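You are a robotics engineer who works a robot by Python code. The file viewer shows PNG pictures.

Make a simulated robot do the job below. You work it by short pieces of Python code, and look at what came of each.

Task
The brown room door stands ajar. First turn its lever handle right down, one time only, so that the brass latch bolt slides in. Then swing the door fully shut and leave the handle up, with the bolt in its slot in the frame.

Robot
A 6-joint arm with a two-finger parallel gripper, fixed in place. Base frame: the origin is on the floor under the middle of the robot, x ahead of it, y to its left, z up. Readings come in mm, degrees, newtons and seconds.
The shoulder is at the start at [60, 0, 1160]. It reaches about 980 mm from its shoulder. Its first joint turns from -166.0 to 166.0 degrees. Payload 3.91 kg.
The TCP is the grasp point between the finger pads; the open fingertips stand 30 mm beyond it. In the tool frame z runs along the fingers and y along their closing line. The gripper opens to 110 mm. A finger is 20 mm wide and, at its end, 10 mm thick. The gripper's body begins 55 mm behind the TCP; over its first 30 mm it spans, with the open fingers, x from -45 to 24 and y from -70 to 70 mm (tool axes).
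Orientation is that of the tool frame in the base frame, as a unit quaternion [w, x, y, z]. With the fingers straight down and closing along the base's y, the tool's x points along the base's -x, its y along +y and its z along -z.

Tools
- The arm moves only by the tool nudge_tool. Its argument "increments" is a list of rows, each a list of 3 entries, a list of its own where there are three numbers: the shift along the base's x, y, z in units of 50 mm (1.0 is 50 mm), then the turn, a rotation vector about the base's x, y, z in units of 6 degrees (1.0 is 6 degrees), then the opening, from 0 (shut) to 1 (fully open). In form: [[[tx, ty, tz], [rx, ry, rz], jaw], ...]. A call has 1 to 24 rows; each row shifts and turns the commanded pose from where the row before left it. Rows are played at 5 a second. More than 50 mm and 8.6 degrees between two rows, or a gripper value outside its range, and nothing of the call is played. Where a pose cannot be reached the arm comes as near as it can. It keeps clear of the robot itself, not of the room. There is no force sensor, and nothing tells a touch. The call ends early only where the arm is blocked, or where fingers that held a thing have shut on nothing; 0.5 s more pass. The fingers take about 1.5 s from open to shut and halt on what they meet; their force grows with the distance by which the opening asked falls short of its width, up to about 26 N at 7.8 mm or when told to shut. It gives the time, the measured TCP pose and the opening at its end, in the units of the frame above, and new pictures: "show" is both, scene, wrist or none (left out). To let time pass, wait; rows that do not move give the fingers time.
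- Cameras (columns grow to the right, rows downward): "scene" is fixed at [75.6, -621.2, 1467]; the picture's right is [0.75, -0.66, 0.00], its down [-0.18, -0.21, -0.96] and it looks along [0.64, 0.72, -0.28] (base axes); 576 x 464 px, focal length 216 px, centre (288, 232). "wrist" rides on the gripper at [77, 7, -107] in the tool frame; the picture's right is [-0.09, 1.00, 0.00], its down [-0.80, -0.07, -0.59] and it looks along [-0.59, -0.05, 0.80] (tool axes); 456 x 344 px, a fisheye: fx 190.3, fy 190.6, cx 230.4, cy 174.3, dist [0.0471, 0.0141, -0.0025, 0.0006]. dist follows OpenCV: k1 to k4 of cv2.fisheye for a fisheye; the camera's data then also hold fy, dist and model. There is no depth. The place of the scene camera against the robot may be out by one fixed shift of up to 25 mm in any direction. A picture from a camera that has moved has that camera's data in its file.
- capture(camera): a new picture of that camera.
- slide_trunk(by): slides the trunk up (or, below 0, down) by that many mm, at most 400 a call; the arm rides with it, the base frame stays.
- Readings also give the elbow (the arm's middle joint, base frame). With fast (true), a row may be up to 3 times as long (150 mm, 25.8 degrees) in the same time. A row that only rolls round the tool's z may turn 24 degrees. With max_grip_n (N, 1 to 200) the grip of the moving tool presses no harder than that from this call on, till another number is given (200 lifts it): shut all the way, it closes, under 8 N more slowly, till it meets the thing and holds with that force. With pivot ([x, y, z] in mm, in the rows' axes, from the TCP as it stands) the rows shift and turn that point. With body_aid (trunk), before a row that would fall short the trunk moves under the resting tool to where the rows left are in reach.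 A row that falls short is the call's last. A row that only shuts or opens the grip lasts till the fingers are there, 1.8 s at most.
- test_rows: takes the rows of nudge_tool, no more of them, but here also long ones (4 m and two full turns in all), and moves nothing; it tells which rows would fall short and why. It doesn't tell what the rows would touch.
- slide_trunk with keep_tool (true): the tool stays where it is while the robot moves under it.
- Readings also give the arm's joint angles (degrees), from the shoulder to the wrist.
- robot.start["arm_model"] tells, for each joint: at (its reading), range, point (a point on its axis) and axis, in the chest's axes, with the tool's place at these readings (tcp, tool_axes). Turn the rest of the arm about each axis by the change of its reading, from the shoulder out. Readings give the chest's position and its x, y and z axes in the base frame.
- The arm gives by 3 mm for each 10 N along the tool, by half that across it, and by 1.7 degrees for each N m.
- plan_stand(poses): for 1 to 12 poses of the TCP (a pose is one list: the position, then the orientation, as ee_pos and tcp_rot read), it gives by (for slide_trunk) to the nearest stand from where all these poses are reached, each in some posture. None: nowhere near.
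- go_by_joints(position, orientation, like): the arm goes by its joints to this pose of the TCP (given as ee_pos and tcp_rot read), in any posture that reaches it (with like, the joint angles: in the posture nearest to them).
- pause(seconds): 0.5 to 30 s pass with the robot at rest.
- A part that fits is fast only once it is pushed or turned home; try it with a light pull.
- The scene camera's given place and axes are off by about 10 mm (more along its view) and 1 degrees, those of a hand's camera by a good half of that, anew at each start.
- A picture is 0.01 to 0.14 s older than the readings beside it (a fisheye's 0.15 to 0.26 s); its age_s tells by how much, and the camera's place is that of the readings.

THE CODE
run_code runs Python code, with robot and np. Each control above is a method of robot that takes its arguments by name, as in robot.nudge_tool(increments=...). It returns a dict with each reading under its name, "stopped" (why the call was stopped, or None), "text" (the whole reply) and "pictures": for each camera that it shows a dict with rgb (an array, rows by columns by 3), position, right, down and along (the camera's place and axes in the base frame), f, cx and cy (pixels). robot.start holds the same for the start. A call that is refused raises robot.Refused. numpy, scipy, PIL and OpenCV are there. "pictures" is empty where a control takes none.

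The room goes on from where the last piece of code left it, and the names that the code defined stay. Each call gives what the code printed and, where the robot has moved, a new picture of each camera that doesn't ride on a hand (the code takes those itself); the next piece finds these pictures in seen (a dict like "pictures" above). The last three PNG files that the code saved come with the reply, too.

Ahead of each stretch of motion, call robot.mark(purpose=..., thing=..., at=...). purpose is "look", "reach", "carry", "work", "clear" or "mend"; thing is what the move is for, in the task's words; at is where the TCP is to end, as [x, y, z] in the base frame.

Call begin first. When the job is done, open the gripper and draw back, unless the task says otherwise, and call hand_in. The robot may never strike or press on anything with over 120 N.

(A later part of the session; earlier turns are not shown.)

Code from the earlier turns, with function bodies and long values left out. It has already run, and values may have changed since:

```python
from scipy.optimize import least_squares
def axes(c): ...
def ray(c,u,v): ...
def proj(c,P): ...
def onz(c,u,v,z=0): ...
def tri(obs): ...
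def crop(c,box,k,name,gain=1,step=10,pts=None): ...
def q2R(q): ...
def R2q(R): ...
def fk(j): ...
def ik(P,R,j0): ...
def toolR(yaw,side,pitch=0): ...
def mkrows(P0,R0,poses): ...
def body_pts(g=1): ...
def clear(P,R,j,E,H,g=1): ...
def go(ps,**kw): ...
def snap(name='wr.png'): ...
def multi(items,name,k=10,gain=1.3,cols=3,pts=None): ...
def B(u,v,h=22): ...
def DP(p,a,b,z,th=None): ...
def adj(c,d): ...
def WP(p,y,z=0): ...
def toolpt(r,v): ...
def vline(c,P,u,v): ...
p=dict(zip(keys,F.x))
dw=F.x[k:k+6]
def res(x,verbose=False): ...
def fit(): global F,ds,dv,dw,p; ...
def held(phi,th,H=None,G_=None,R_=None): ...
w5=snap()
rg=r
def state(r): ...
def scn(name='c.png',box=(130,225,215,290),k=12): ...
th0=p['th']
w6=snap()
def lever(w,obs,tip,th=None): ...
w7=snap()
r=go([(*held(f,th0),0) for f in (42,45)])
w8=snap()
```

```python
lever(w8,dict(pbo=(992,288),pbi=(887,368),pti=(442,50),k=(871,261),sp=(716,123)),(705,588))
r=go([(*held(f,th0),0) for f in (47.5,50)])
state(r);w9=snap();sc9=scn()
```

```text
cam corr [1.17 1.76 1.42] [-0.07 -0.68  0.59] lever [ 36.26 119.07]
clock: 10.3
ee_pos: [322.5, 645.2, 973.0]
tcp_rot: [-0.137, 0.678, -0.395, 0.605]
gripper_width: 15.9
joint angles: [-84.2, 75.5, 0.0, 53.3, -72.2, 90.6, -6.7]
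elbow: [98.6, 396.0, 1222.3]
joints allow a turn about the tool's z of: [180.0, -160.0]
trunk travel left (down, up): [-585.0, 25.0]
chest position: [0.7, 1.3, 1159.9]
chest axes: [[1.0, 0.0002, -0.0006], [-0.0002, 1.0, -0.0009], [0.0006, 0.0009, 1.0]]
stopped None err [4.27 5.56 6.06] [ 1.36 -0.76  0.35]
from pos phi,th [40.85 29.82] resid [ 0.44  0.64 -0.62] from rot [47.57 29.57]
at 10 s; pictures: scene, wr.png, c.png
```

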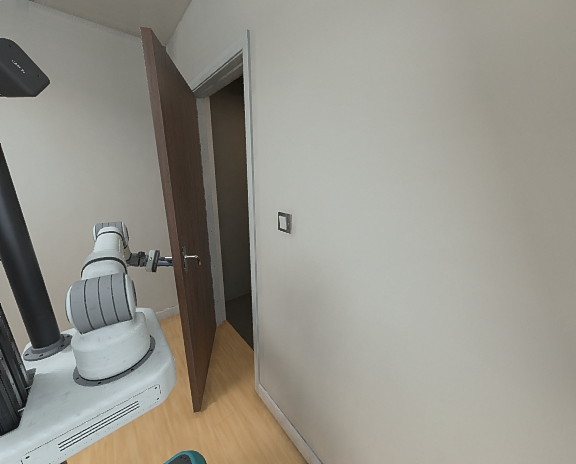

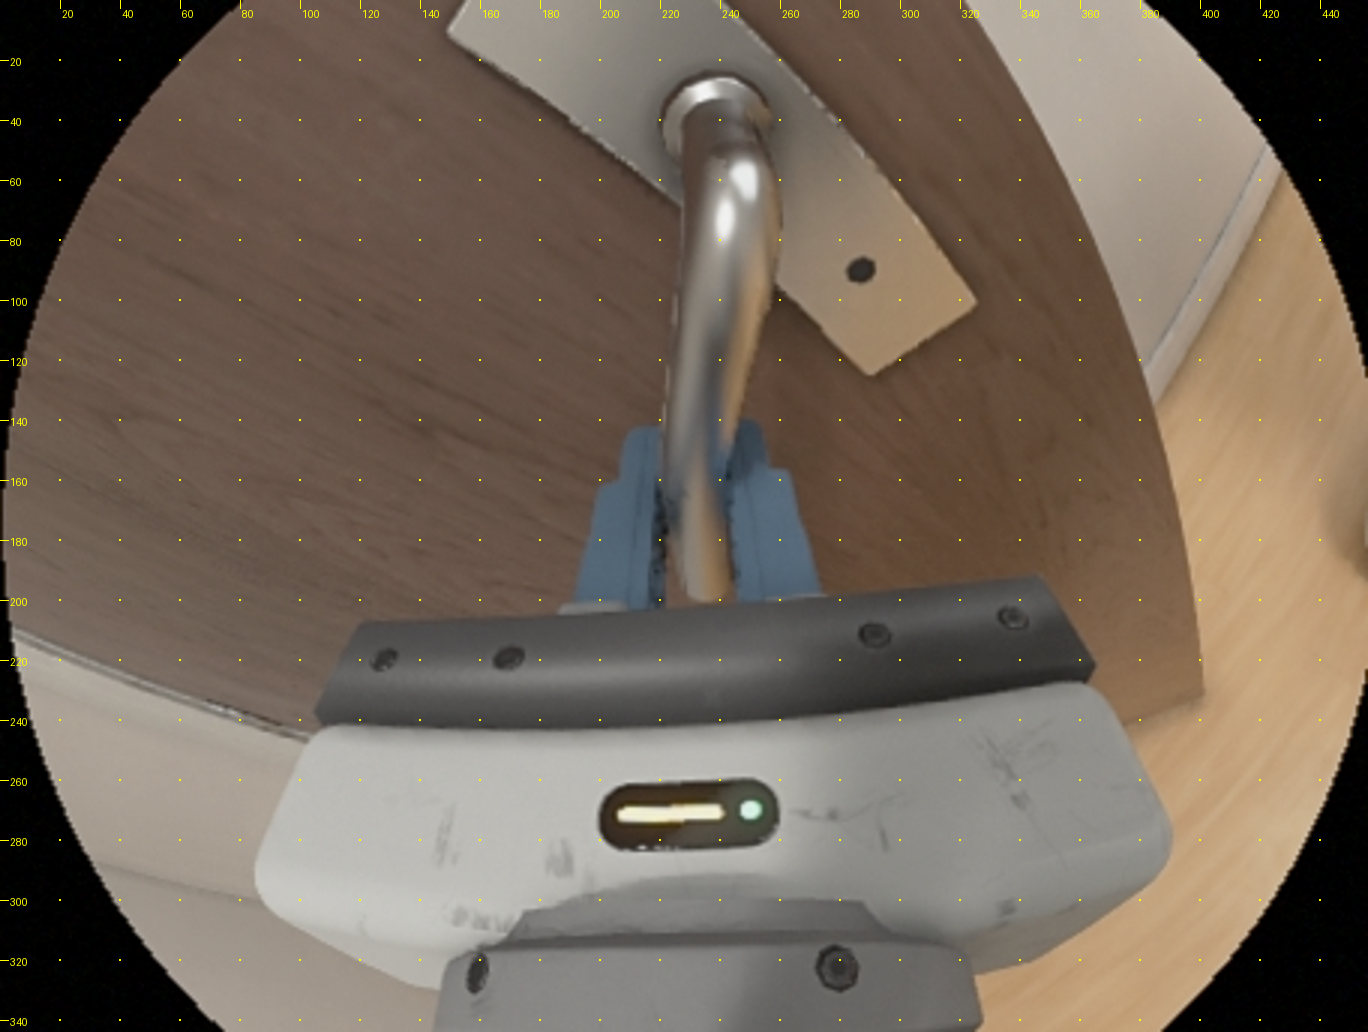

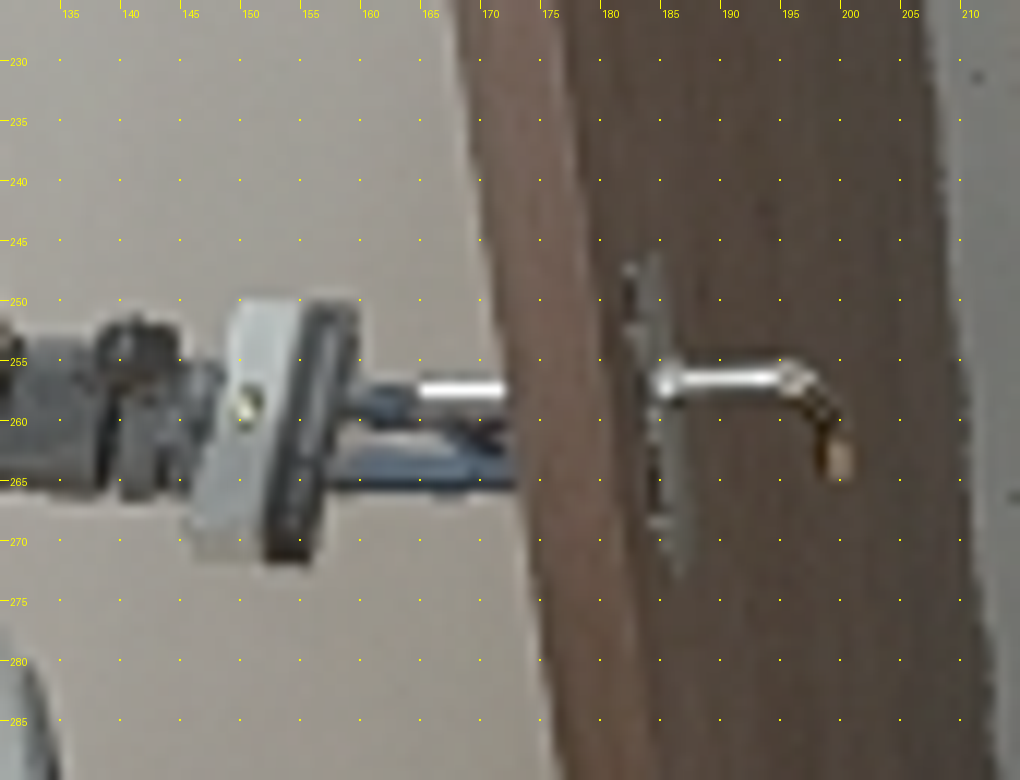

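```python
lever(w9,dict(pbo=(978,302),pbi=(870,377),pti=(446,32),k=(861,270),sp=(716,123)),(705,588))
PHI=50
robot.mark(purpose='work',thing='brown room door',at=[float(v) for v in held(PHI,0)[0]])
ths=[29.3,28.2,26.7,25,23,21,19,17,15,13,11.2,9.8,9]
r=go([(*held(PHI,t),0) for t in ths])
state(r);w10=snap();sc10=scn(box=(160,215,280,305),k=9)
```

```text
cam corr [ 0.99  1.06 -1.06] [ 0.01 -0.32  0.27] lever [ 39.93 119.03]
clock: 13.2
ee_pos: [538.7, 548.0, 973.2]
tcp_rot: [-0.242, 0.738, -0.261, 0.574]
gripper_width: 15.9
joint angles: [-62.5, 62.7, 0.0, 84.5, -109.7, 62.6, 10.9]
elbow: [233.6, 331.4, 1310.0]
joints allow a turn about the tool's z of: [160.0, -180.0]
trunk travel left (down, up): [-585.0, 25.0]
chest position: [-0.2, 0.0, 1159.3]
chest axes: [[1.0, 0.0001, 0.0002], [-0.0001, 1.0, 0.0001], [-0.0002, -0.0001, 1.0]]
stopped None err [2.2  5.98 6.26] [ 0.93 -0.62  0.41]
from pos phi,th [41.06  8.85] resid [ 0.3   1.24 -1.03] from rot [48.11  8.57]
at 13 s; pictures: scene, wr.png, c.png
```

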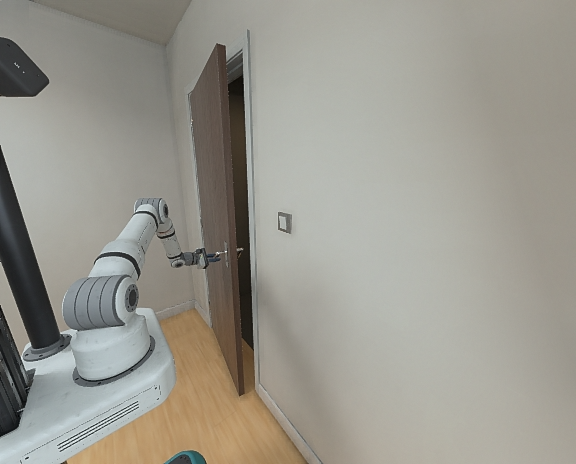

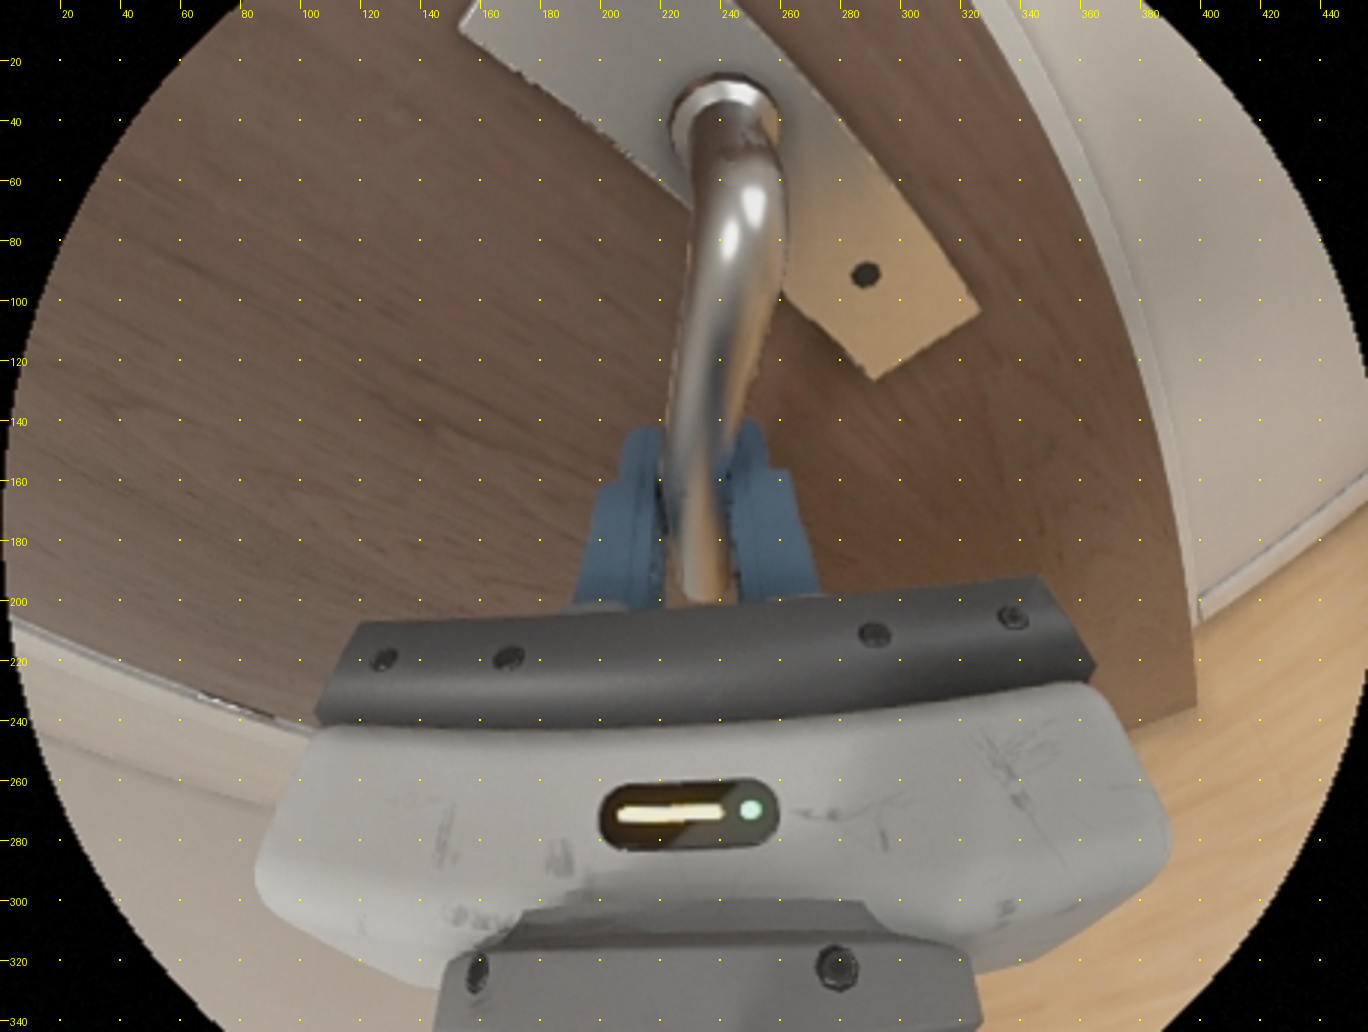

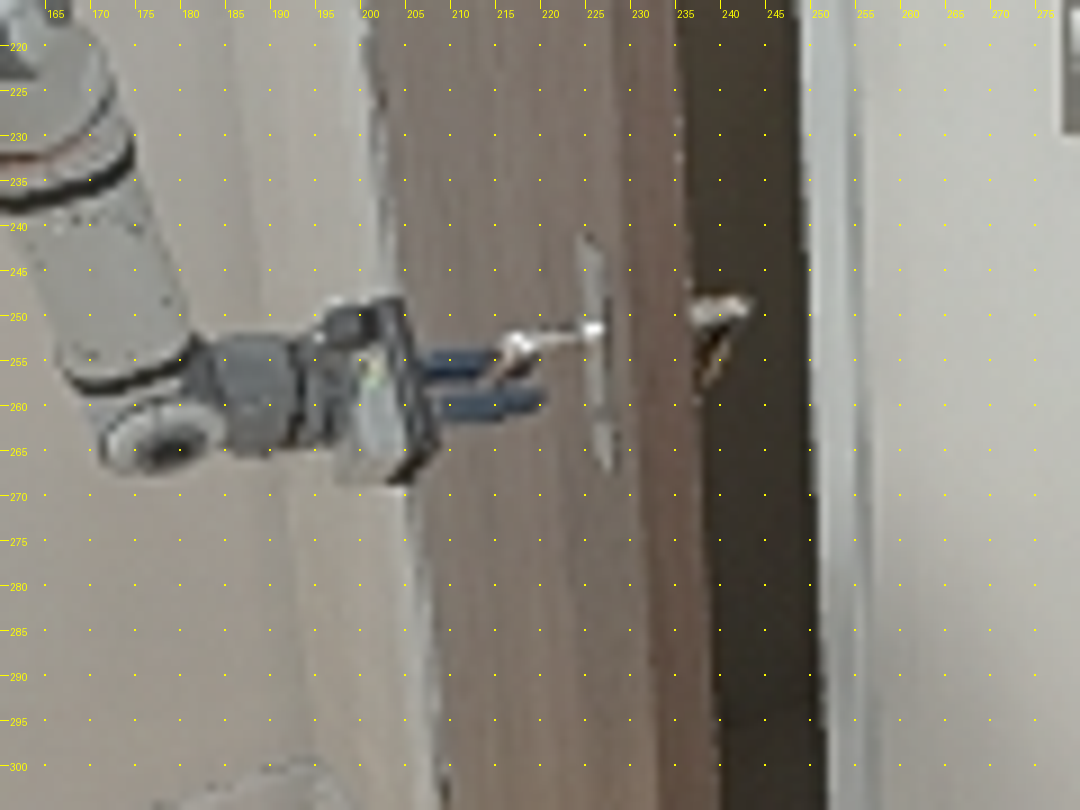

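```python
lever(w10,dict(pbo=(982,313),pbi=(875,381),pti=(458,28),k=(866,274),sp=(724,123)),(704,588),th=8.85)
r=go([(*held(PHI,t),0) for t in (8.2,6.8,5.2,3.7,2.4,1.4,0.7,0.2)])
state(r);w11=snap();sc11=scn(box=(180,215,280,295),k=11)
```

```text
cam corr [1.54 0.52 0.02] [ 0.15 -0.25 -0.16] lever [ 39.78 117.81]
clock: 15.1
ee_pos: [637.5, 532.0, 973.1]
tcp_rot: [-0.286, 0.754, -0.204, 0.554]
gripper_width: 15.9
joint angles: [-52.0, 64.3, 0.0, 80.6, -127.9, 52.3, 14.6]
elbow: [293.2, 296.7, 1298.2]
joints allow a turn about the tool's z of: [160.0, -180.0]
trunk travel left (down, up): [-585.0, 25.0]
chest position: [-0.1, 0.2, 1159.2]
chest axes: [[1.0, 0.0001, 0.0002], [-0.0001, 1.0, -0.0001], [-0.0002, 0.0001, 1.0]]
stopped None err [1.37 6.17 6.16] [ 1.16 -0.62  0.37]
from pos phi,th [41.15  0.04] resid [ 0.1   1.26 -1.03] from rot [47.97 -0.19]
at 15 s; pictures: scene, wr.png, c.png
```

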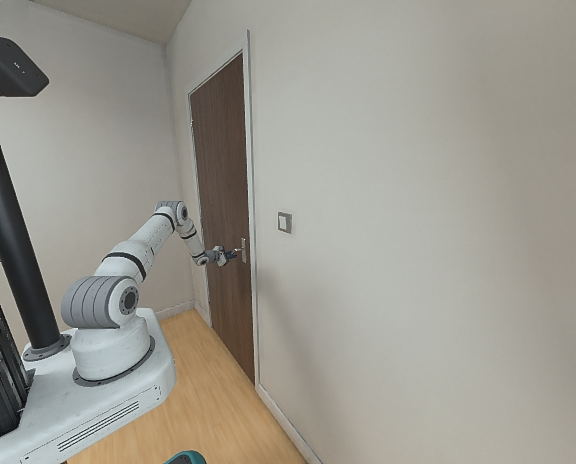

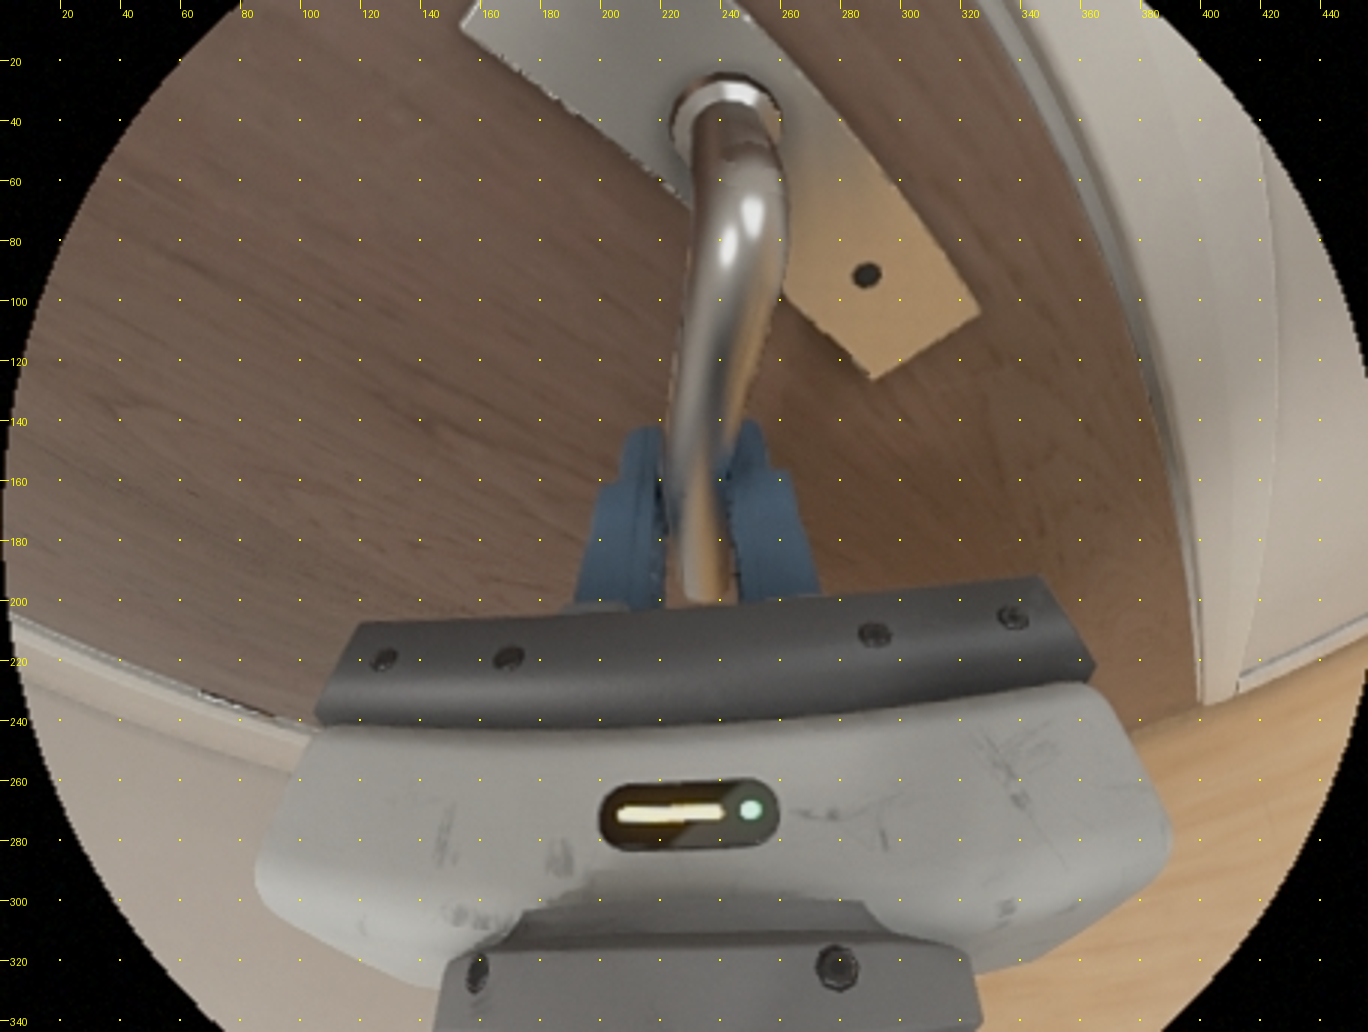

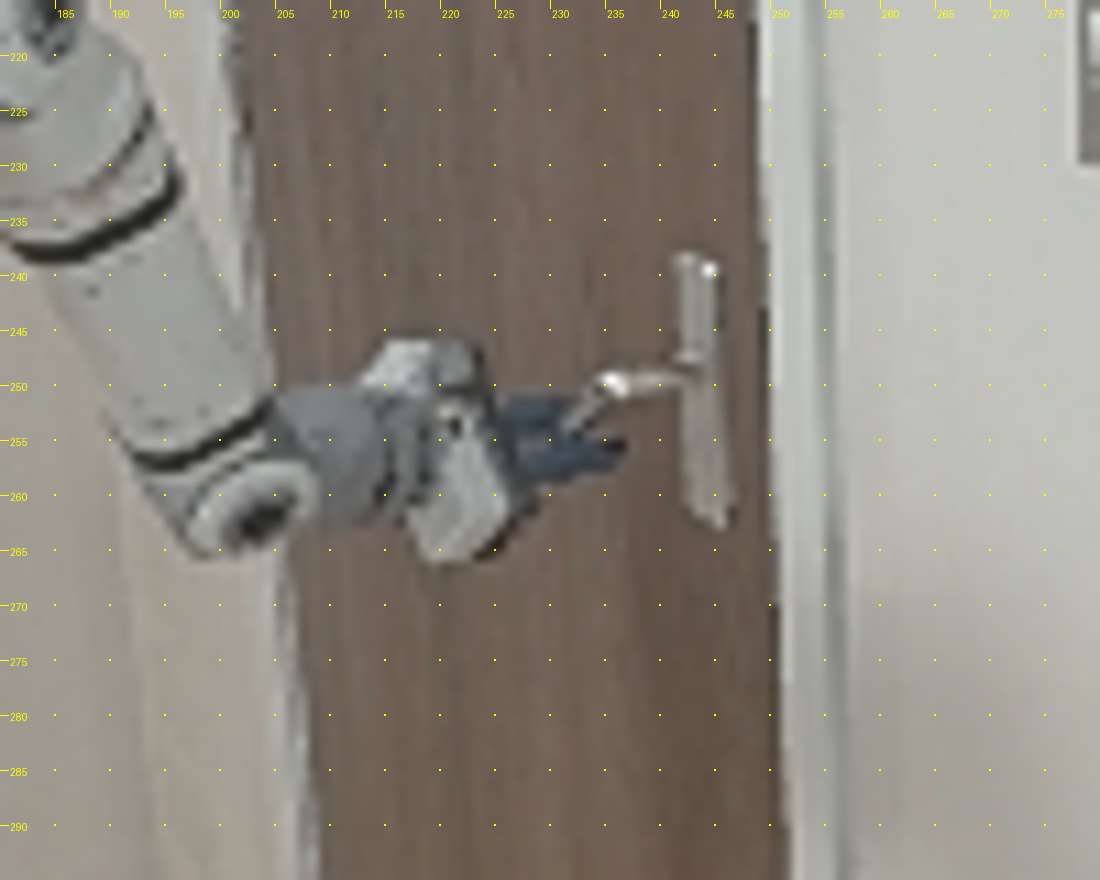

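```python
r=go([(*held(PHI,t),0) for t in (-0.1,-0.4)])
state(r);w12=snap();sc12=scn(box=(180,215,280,295),k=11)
```

```text
clock: 15.9
ee_pos: [642.4, 531.9, 972.8]
tcp_rot: [-0.288, 0.757, -0.202, 0.55]
gripper_width: 15.9
joint angles: [-51.5, 64.3, 0.0, 80.2, -128.5, 51.3, 14.7]
elbow: [293.6, 294.5, 1300.9]
joints allow a turn about the tool's z of: [150.0, -180.0]
trunk travel left (down, up): [-585.0, 25.0]
chest position: [0.1, 0.3, 1159.5]
chest axes: [[1.0, 0.0001, 0.0], [-0.0001, 1.0, -0.0007], [0.0, 0.0007, 1.0]]
stopped None err [-0.59  6.61  5.86] [ 1.2  -0.18  0.27]
from pos phi,th [41.19 -0.39] resid [ 0.07  0.94 -0.77] from rot [47.93 -0.69]
at 16 s; pictures: scene, wr.png, c.png
```

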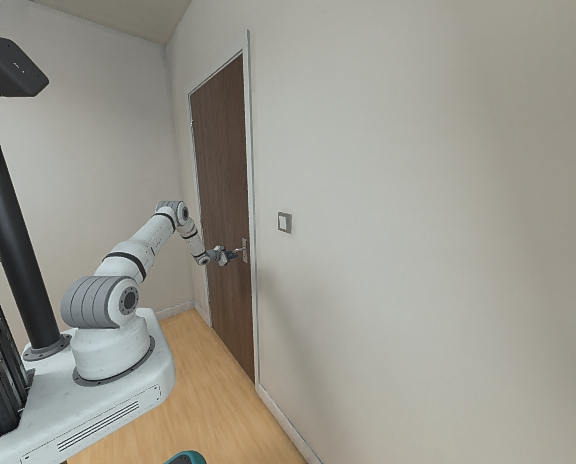

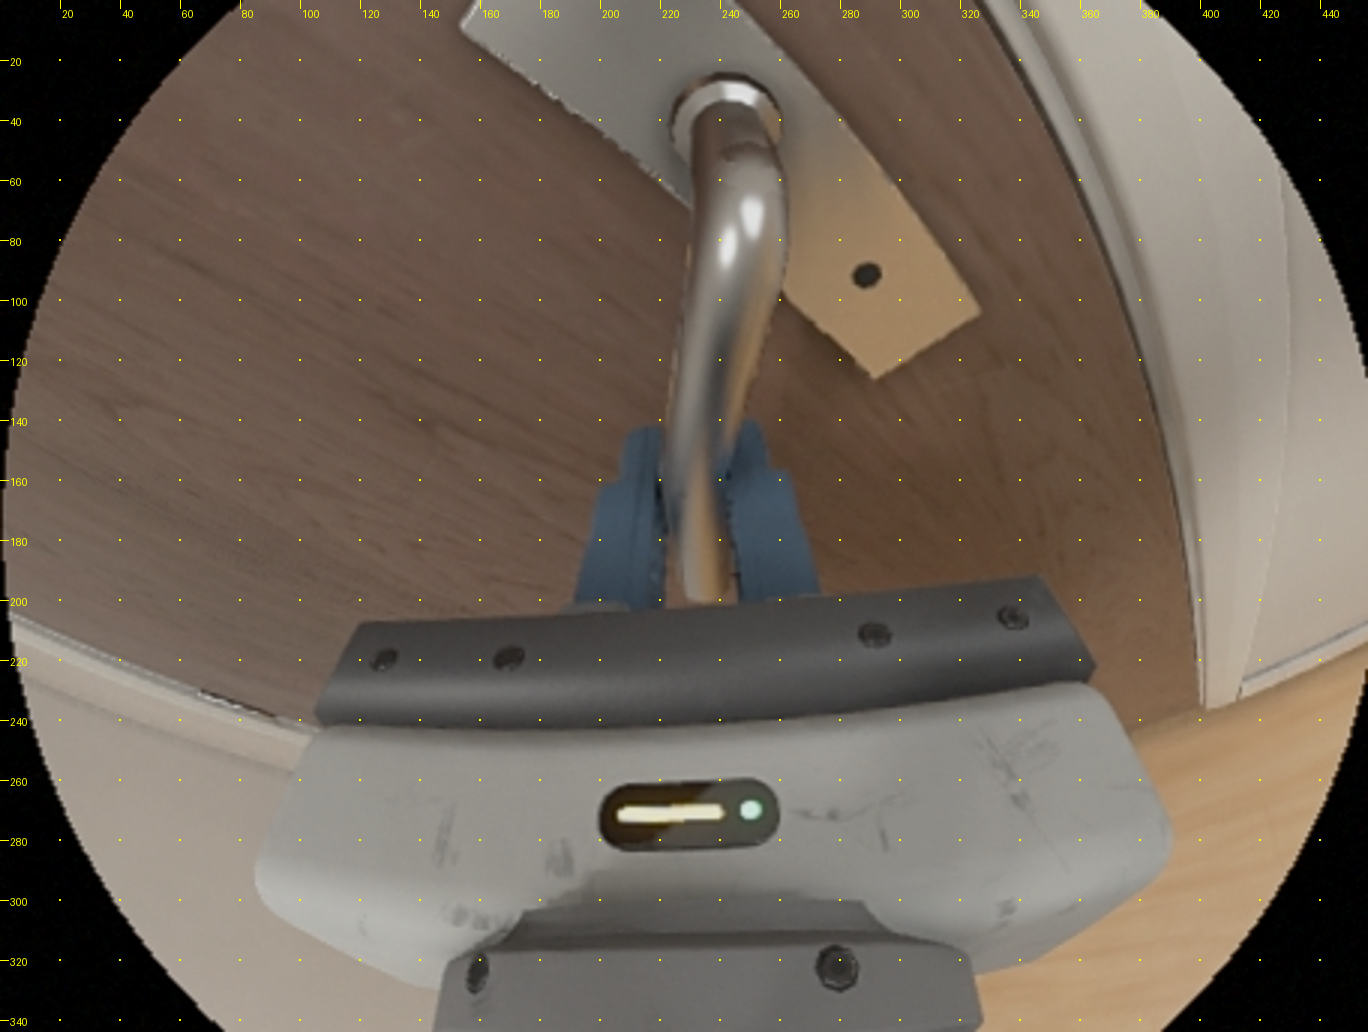

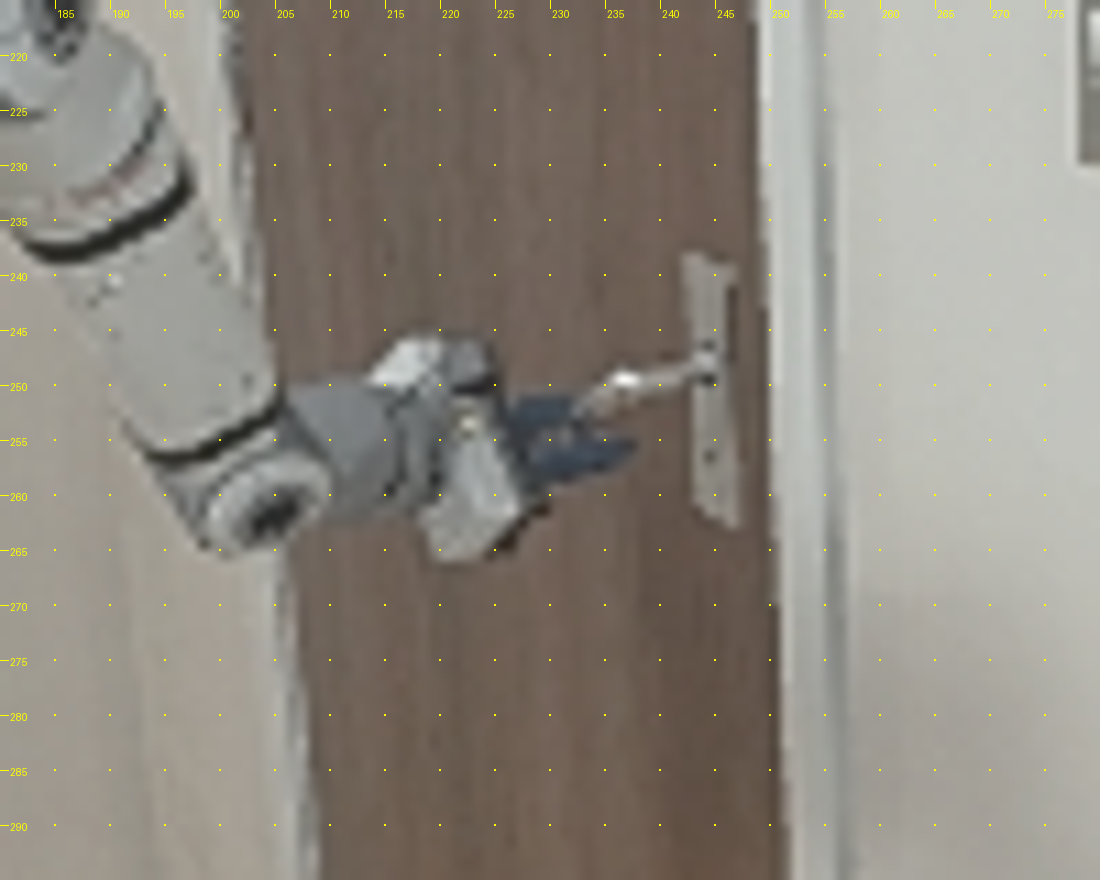

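```python
r=go([(*held(PHI,t),0) for t in (-0.8,)])
state(r);w13=snap();sc13=scn(box=(180,215,280,295),k=11)
multi([(w,(315,0,400,100)) for w in (w11,w12,w13)],'a.png',k=5)
```

```text
clock: 16.3
ee_pos: [644.1, 531.0, 972.1]
tcp_rot: [-0.29, 0.757, -0.199, 0.551]
gripper_width: 15.9
joint angles: [-51.2, 64.5, 0.0, 79.8, -129.2, 51.0, 14.9]
elbow: [297.1, 295.7, 1297.2]
joints allow a turn about the tool's z of: [150.0, -180.0]
trunk travel left (down, up): [-585.0, 25.0]
chest position: [-1.7, -0.0, 1159.0]
chest axes: [[1.0, 0.0001, 0.0006], [-0.0001, 1.0, -0.0001], [-0.0006, 0.0001, 1.0]]
stopped None err [-3.47  6.03  5.16] [ 1.17 -0.41  0.22]
from pos phi,th [42.   -0.54] resid [ 0.08  1.05 -0.88] from rot [47.97 -1.04]
at 16 s; pictures: scene, wr.png, c.png, a.png
```

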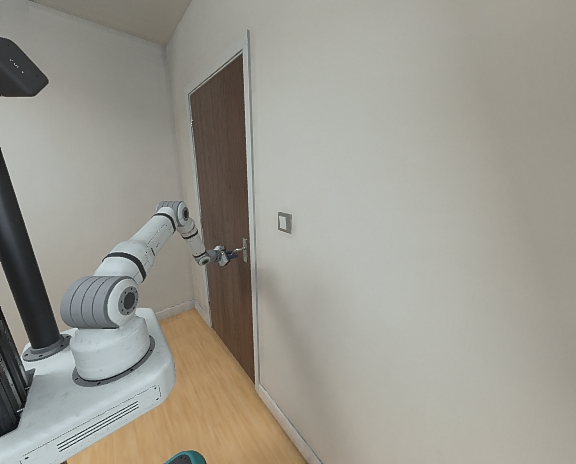

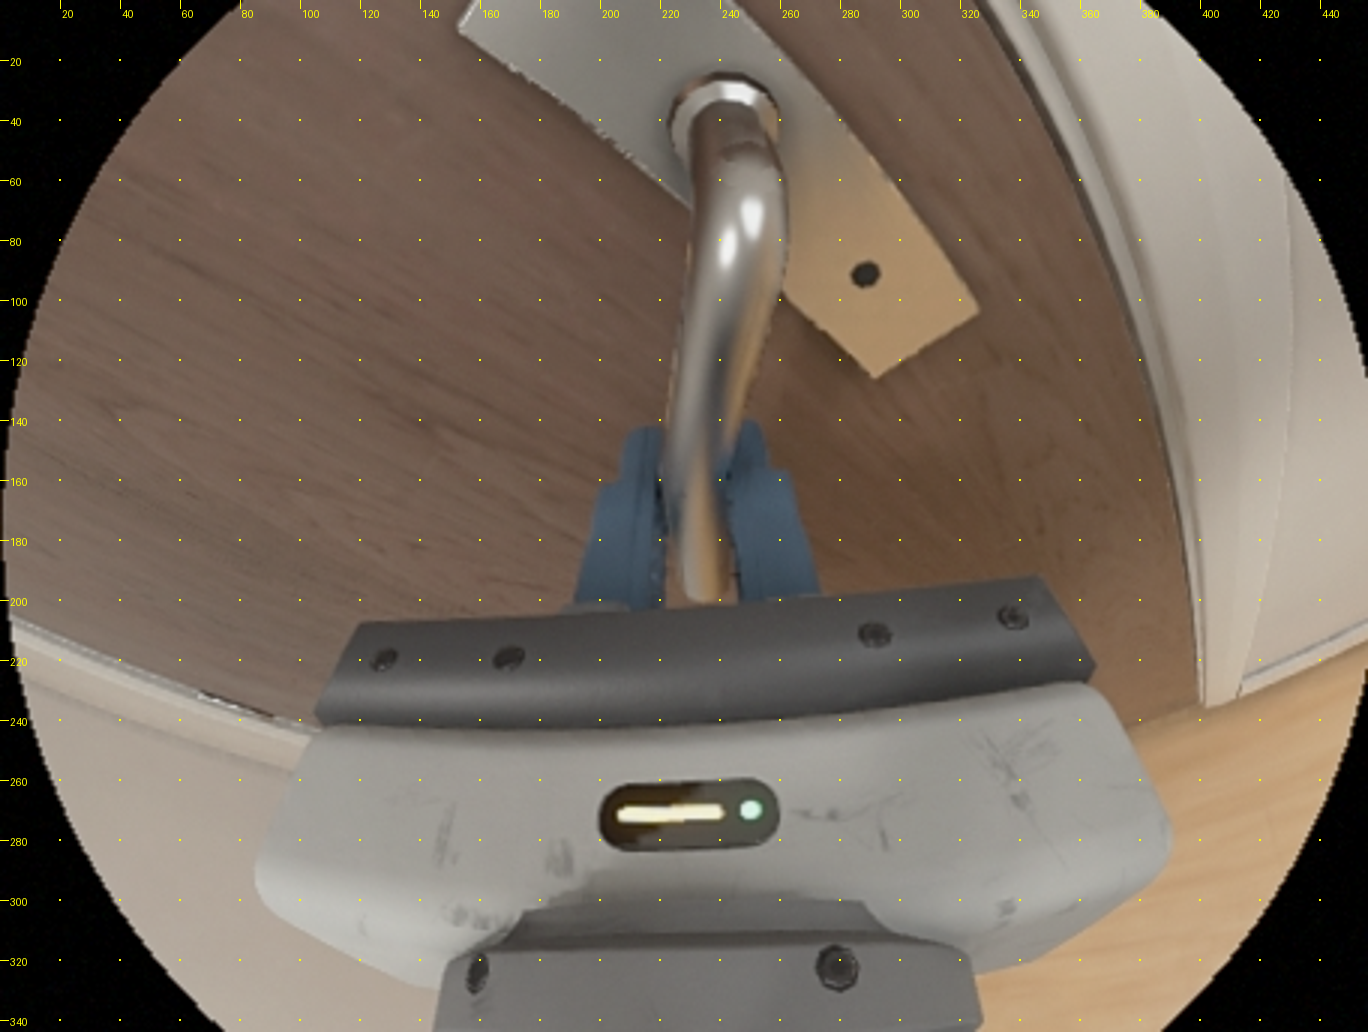

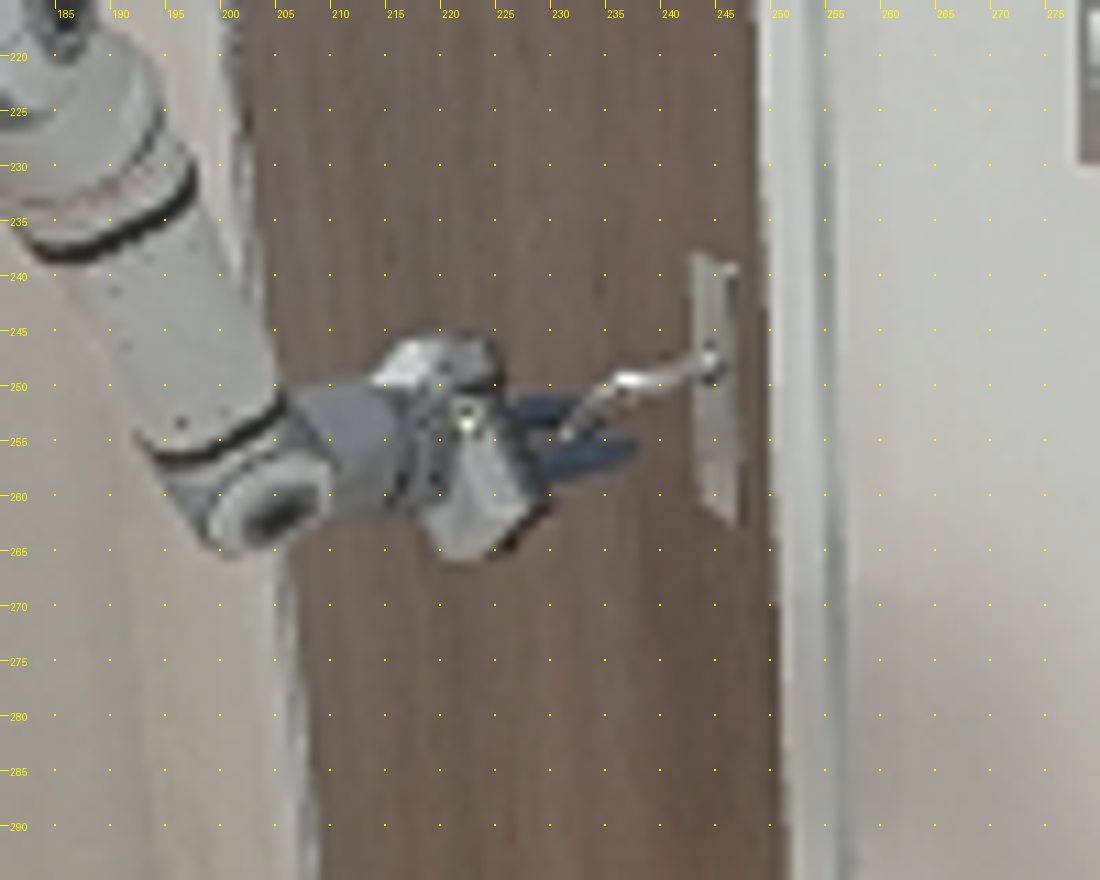

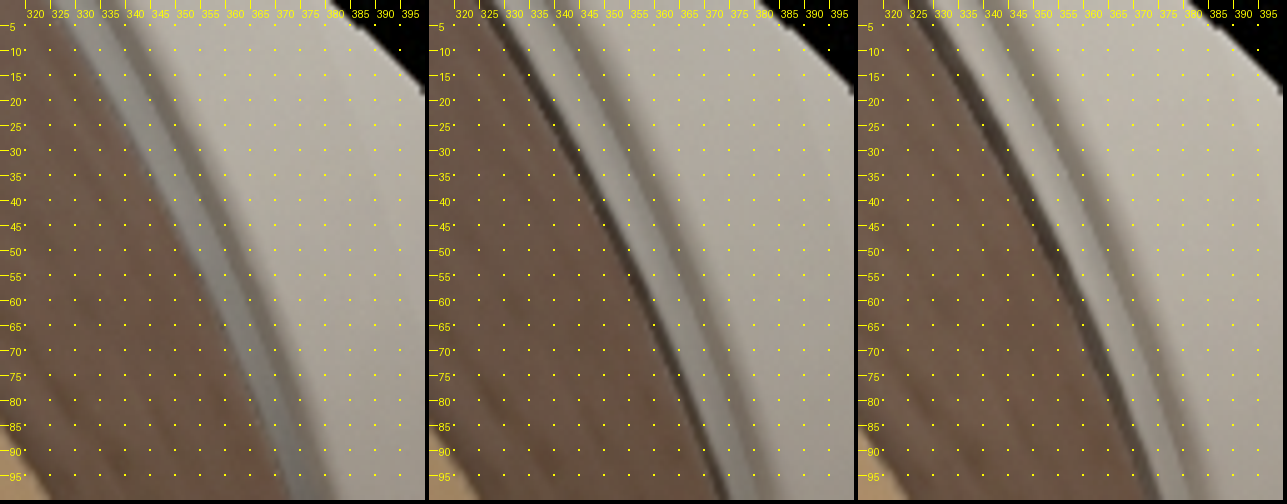

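```python
r=go([(*held(PHI,t),0) for t in (-1.1,)])
state(r);w14=snap()
multi([(w,(315,0,400,100)) for w in (w12,w13,w14)],'a.png',k=5)
def prof(w):
    from scipy.ndimage import map_coordinates
    g=w['rgb'].astype(float).mean(2);out=[]
    for d in np.arange(-6,22,1.):
        vs=np.arange(20,50);us=340+(vs-20)*0.53+d
        out.append(map_coordinates(g,[vs,us],order=1).mean())
    return np.round(out).astype(int)
for w in (w11,w12,w13,w14): print(prof(w).tolist())
```

```text
clock: 16.7
ee_pos: [644.1, 531.0, 972.1]
tcp_rot: [-0.292, 0.756, -0.196, 0.551]
gripper_width: 15.9
joint angles: [-51.1, 64.6, 0.0, 79.8, -129.7, 51.0, 15.2]
elbow: [297.8, 292.3, 1298.5]
joints allow a turn about the tool's z of: [150.0, -180.0]
trunk travel left (down, up): [-585.0, 25.0]
chest position: [-1.8, 0.3, 1160.1]
chest axes: [[1.0, 0.0001, 0.0014], [-0.0001, 1.0, -0.0004], [-0.0014, 0.0004, 1.0]]
stopped None err [-6.91  6.25  5.16] [ 1.18 -0.61  0.29]
from pos phi,th [42.   -0.54] resid [ 0.08  1.05 -0.88] from rot [47.96 -1.41]
[68, 72, 77, 86, 103, 111, 112, 111, 108, 106, 99, 86, 81, 83, 91, 105, 118, 128, 138, 145, 150, 151, 151, 151, 151, 151, 151, 151]
[65, 67, 57, 37, 36, 55, 95, 119, 127, 126, 122, 118, 114, 107, 94, 86, 87, 91, 101, 111, 121, 130, 137, 143, 146, 147, 147, 147]
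[68, 69, 57, 39, 40, 46, 71, 114, 137, 144, 142, 138, 133, 128, 119, 105, 95, 95, 99, 108, 119, 130, 139, 147, 153, 157, 159, 159]
[60, 61, 56, 39, 36, 41, 47, 56, 87, 119, 133, 135, 133, 128, 123, 118, 109, 96, 90, 91, 95, 103, 113, 122, 130, 136, 142, 145]
at 17 s; pictures: scene, wr.png, a.png
```

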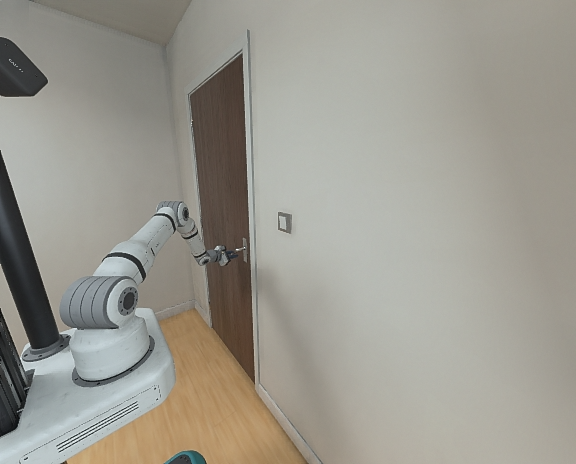

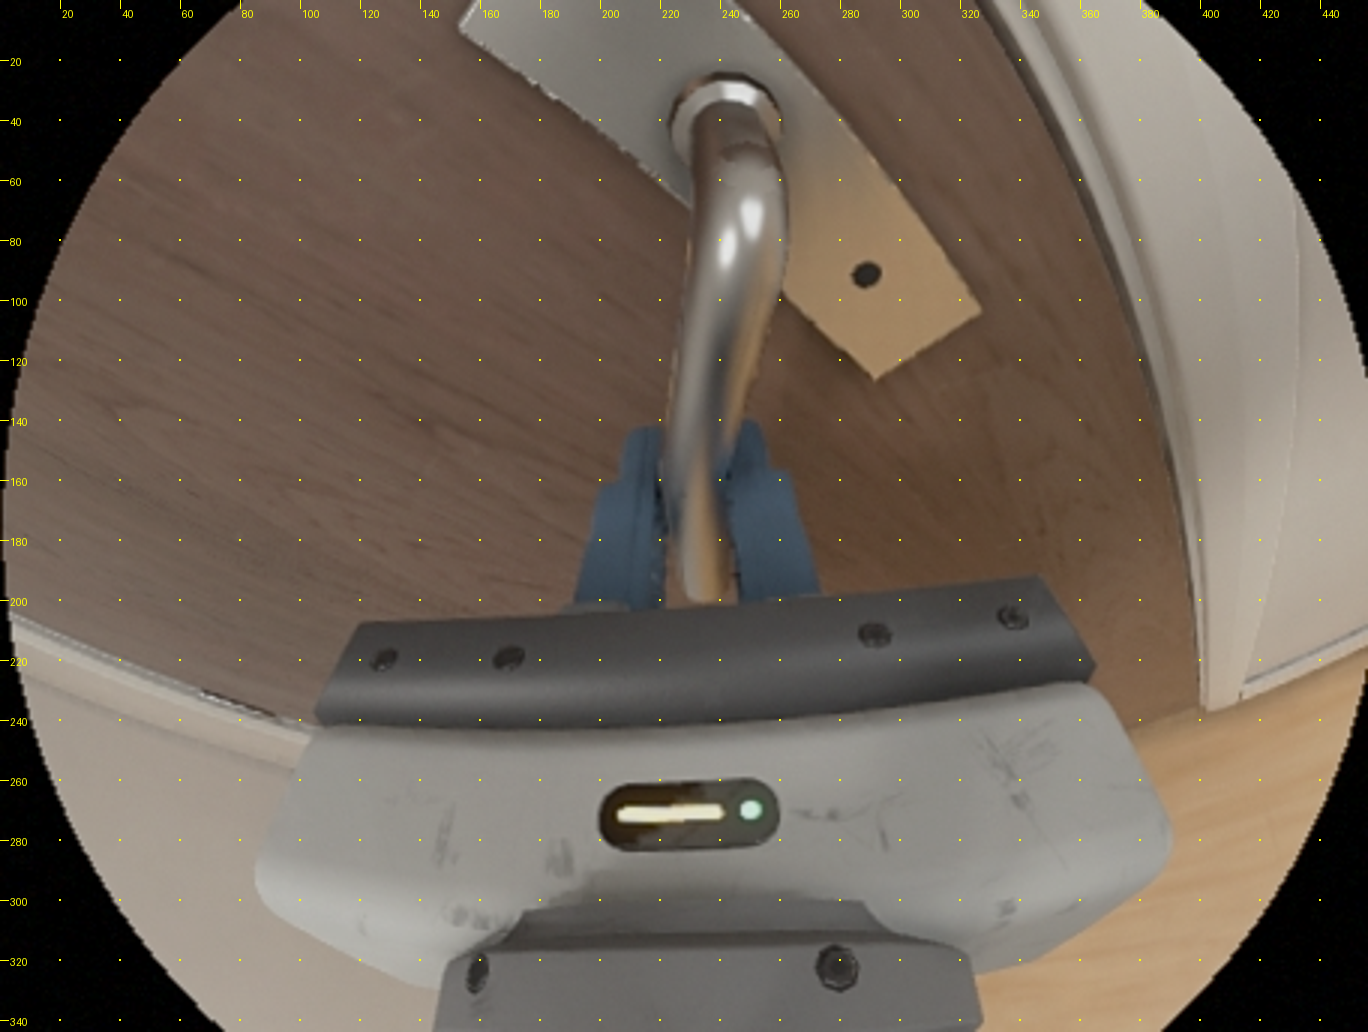

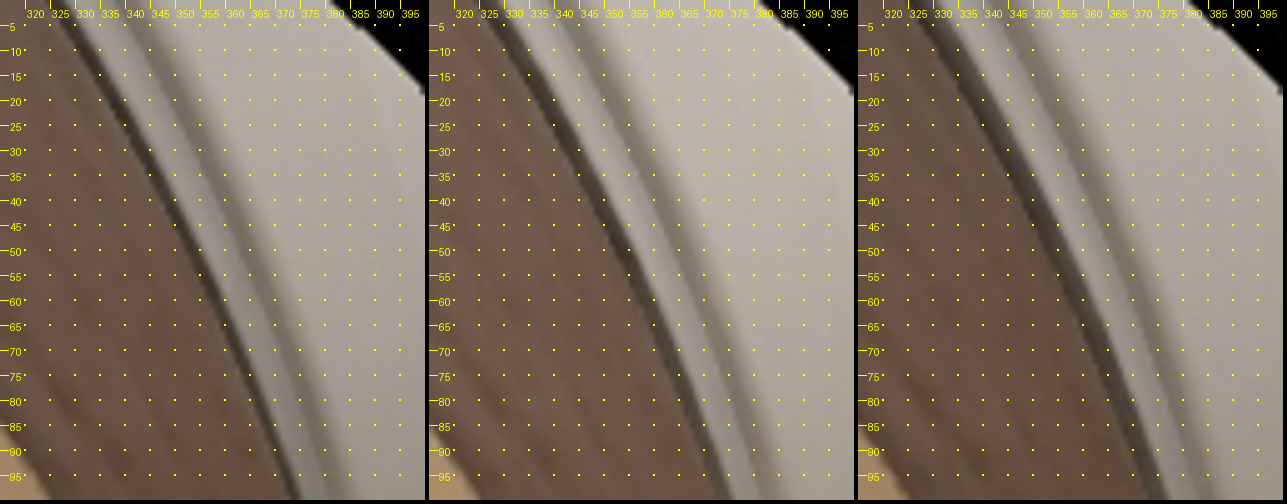

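```python
w14b=robot.capture(camera='wrist')['pictures']['wrist']
r=go([(*held(PHI,t),0) for t in (-1.4,)])
state(r);w15=snap()
multi([(w,(315,0,400,100)) for w in (w13,w14,w15)],'a.png',k=5)
for w in (w13,w14,w14b,w15): print(prof(w).tolist())
```

```text
clock: 17.0
ee_pos: [644.1, 531.0, 972.1]
tcp_rot: [-0.292, 0.757, -0.196, 0.551]
gripper_width: 15.9
joint angles: [-51.0, 64.7, 0.0, 79.7, -129.8, 50.9, 15.1]
elbow: [298.0, 293.4, 1295.6]
joints allow a turn about the tool's z of: [150.0, -180.0]
trunk travel left (down, up): [-585.0, 25.0]
chest position: [-2.8, -0.4, 1159.2]
chest axes: [[1.0, 0.0001, 0.0022], [-0.0001, 1.0, 0.0], [-0.0022, 0.0, 1.0]]
stopped None err [-10.35   6.46   5.16] [ 1.15 -0.54  0.01]
from pos phi,th [42.   -0.54] resid [ 0.08  1.05 -0.88] from rot [47.99 -1.43]
[68, 69, 57, 39, 40, 46, 71, 114, 137, 144, 142, 138, 133, 128, 119, 105, 95, 95, 99, 108, 119, 130, 139, 147, 153, 157, 159, 159]
[60, 61, 56, 39, 36, 41, 47, 56, 87, 119, 133, 135, 133, 128, 123, 118, 109, 96, 90, 91, 95, 103, 113, 122, 130, 136, 142, 145]
[64, 65, 60, 42, 39, 44, 50, 60, 92, 127, 141, 143, 141, 136, 131, 125, 116, 102, 95, 97, 101, 110, 120, 129, 138, 145, 150, 154]
[63, 63, 63, 51, 37, 40, 45, 51, 67, 105, 132, 141, 141, 137, 133, 127, 120, 109, 97, 94, 96, 102, 111, 122, 131, 138, 145, 150]
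at 17 s; pictures: scene, wr.png, a.png
```

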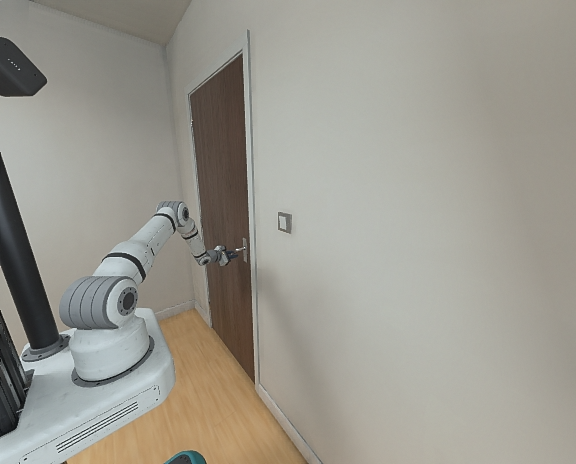

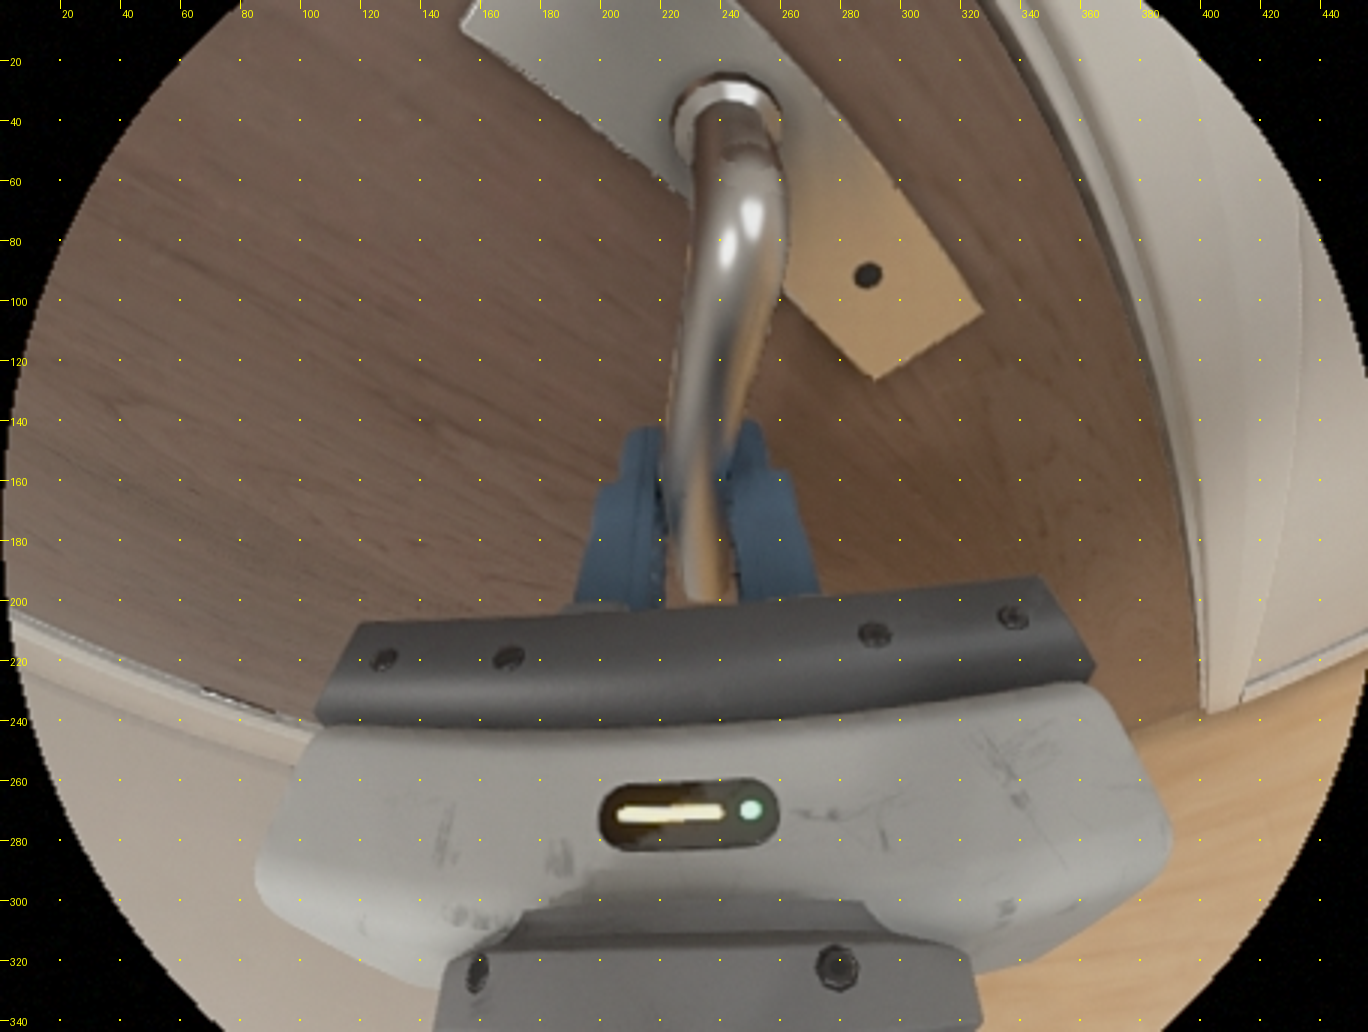

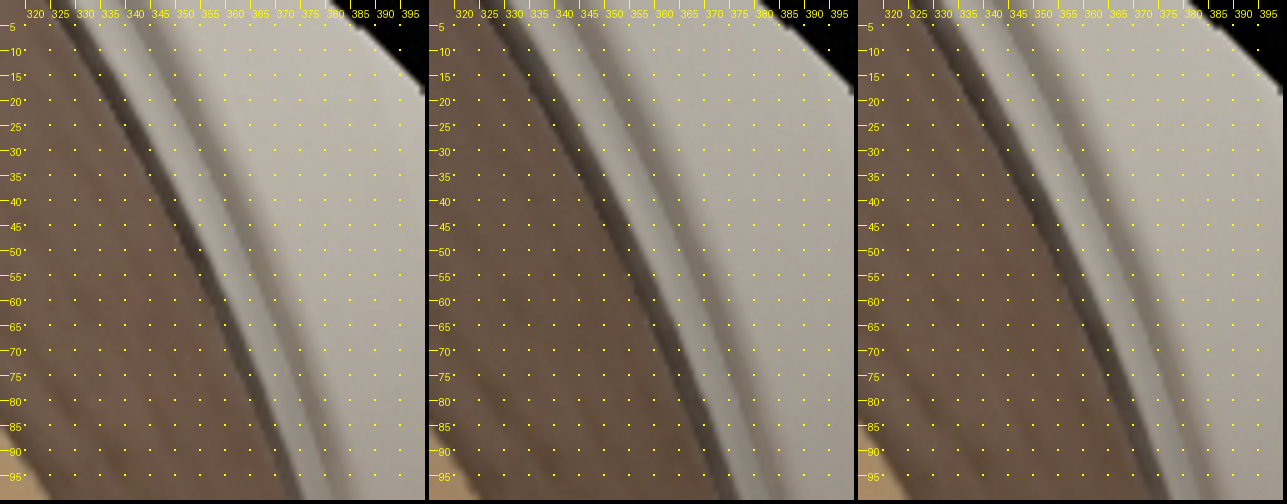

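```python
robot.mark(purpose='work',thing='lever handle',at=[float(v) for v in held(5,-0.6)[0]])
r=go([(*held(f,-1.4),0) for f in (46,40,33,26,19,13,8,5)])
state(r);w16=snap();sc16=scn(box=(180,215,280,295),k=11)
```

```text
clock: 19.0
ee_pos: [645.8, 547.3, 1021.5]
tcp_rot: [-0.548, 0.606, -0.383, 0.431]
gripper_width: 16.7
joint angles: [-50.6, 63.3, 0.0, 81.0, -142.7, 58.4, 63.4]
elbow: [298.2, 287.9, 1305.9]
joints allow a turn about the tool's z of: [100.0, -230.0]
trunk travel left (down, up): [-585.0, 25.0]
chest position: [-2.3, -0.8, 1159.1]
chest axes: [[1.0, 0.0001, 0.0017], [-0.0001, 1.0, 0.0004], [-0.0017, -0.0004, 1.0]]
stopped None err [-8.11  0.63  3.8 ] [-1.09 -0.32  0.27]
from pos phi,th [ 0.1  -0.71] resid [0.14 1.94 0.07] from rot [ 5.22 -1.72]
at 19 s; pictures: scene, wr.png, c.png
```

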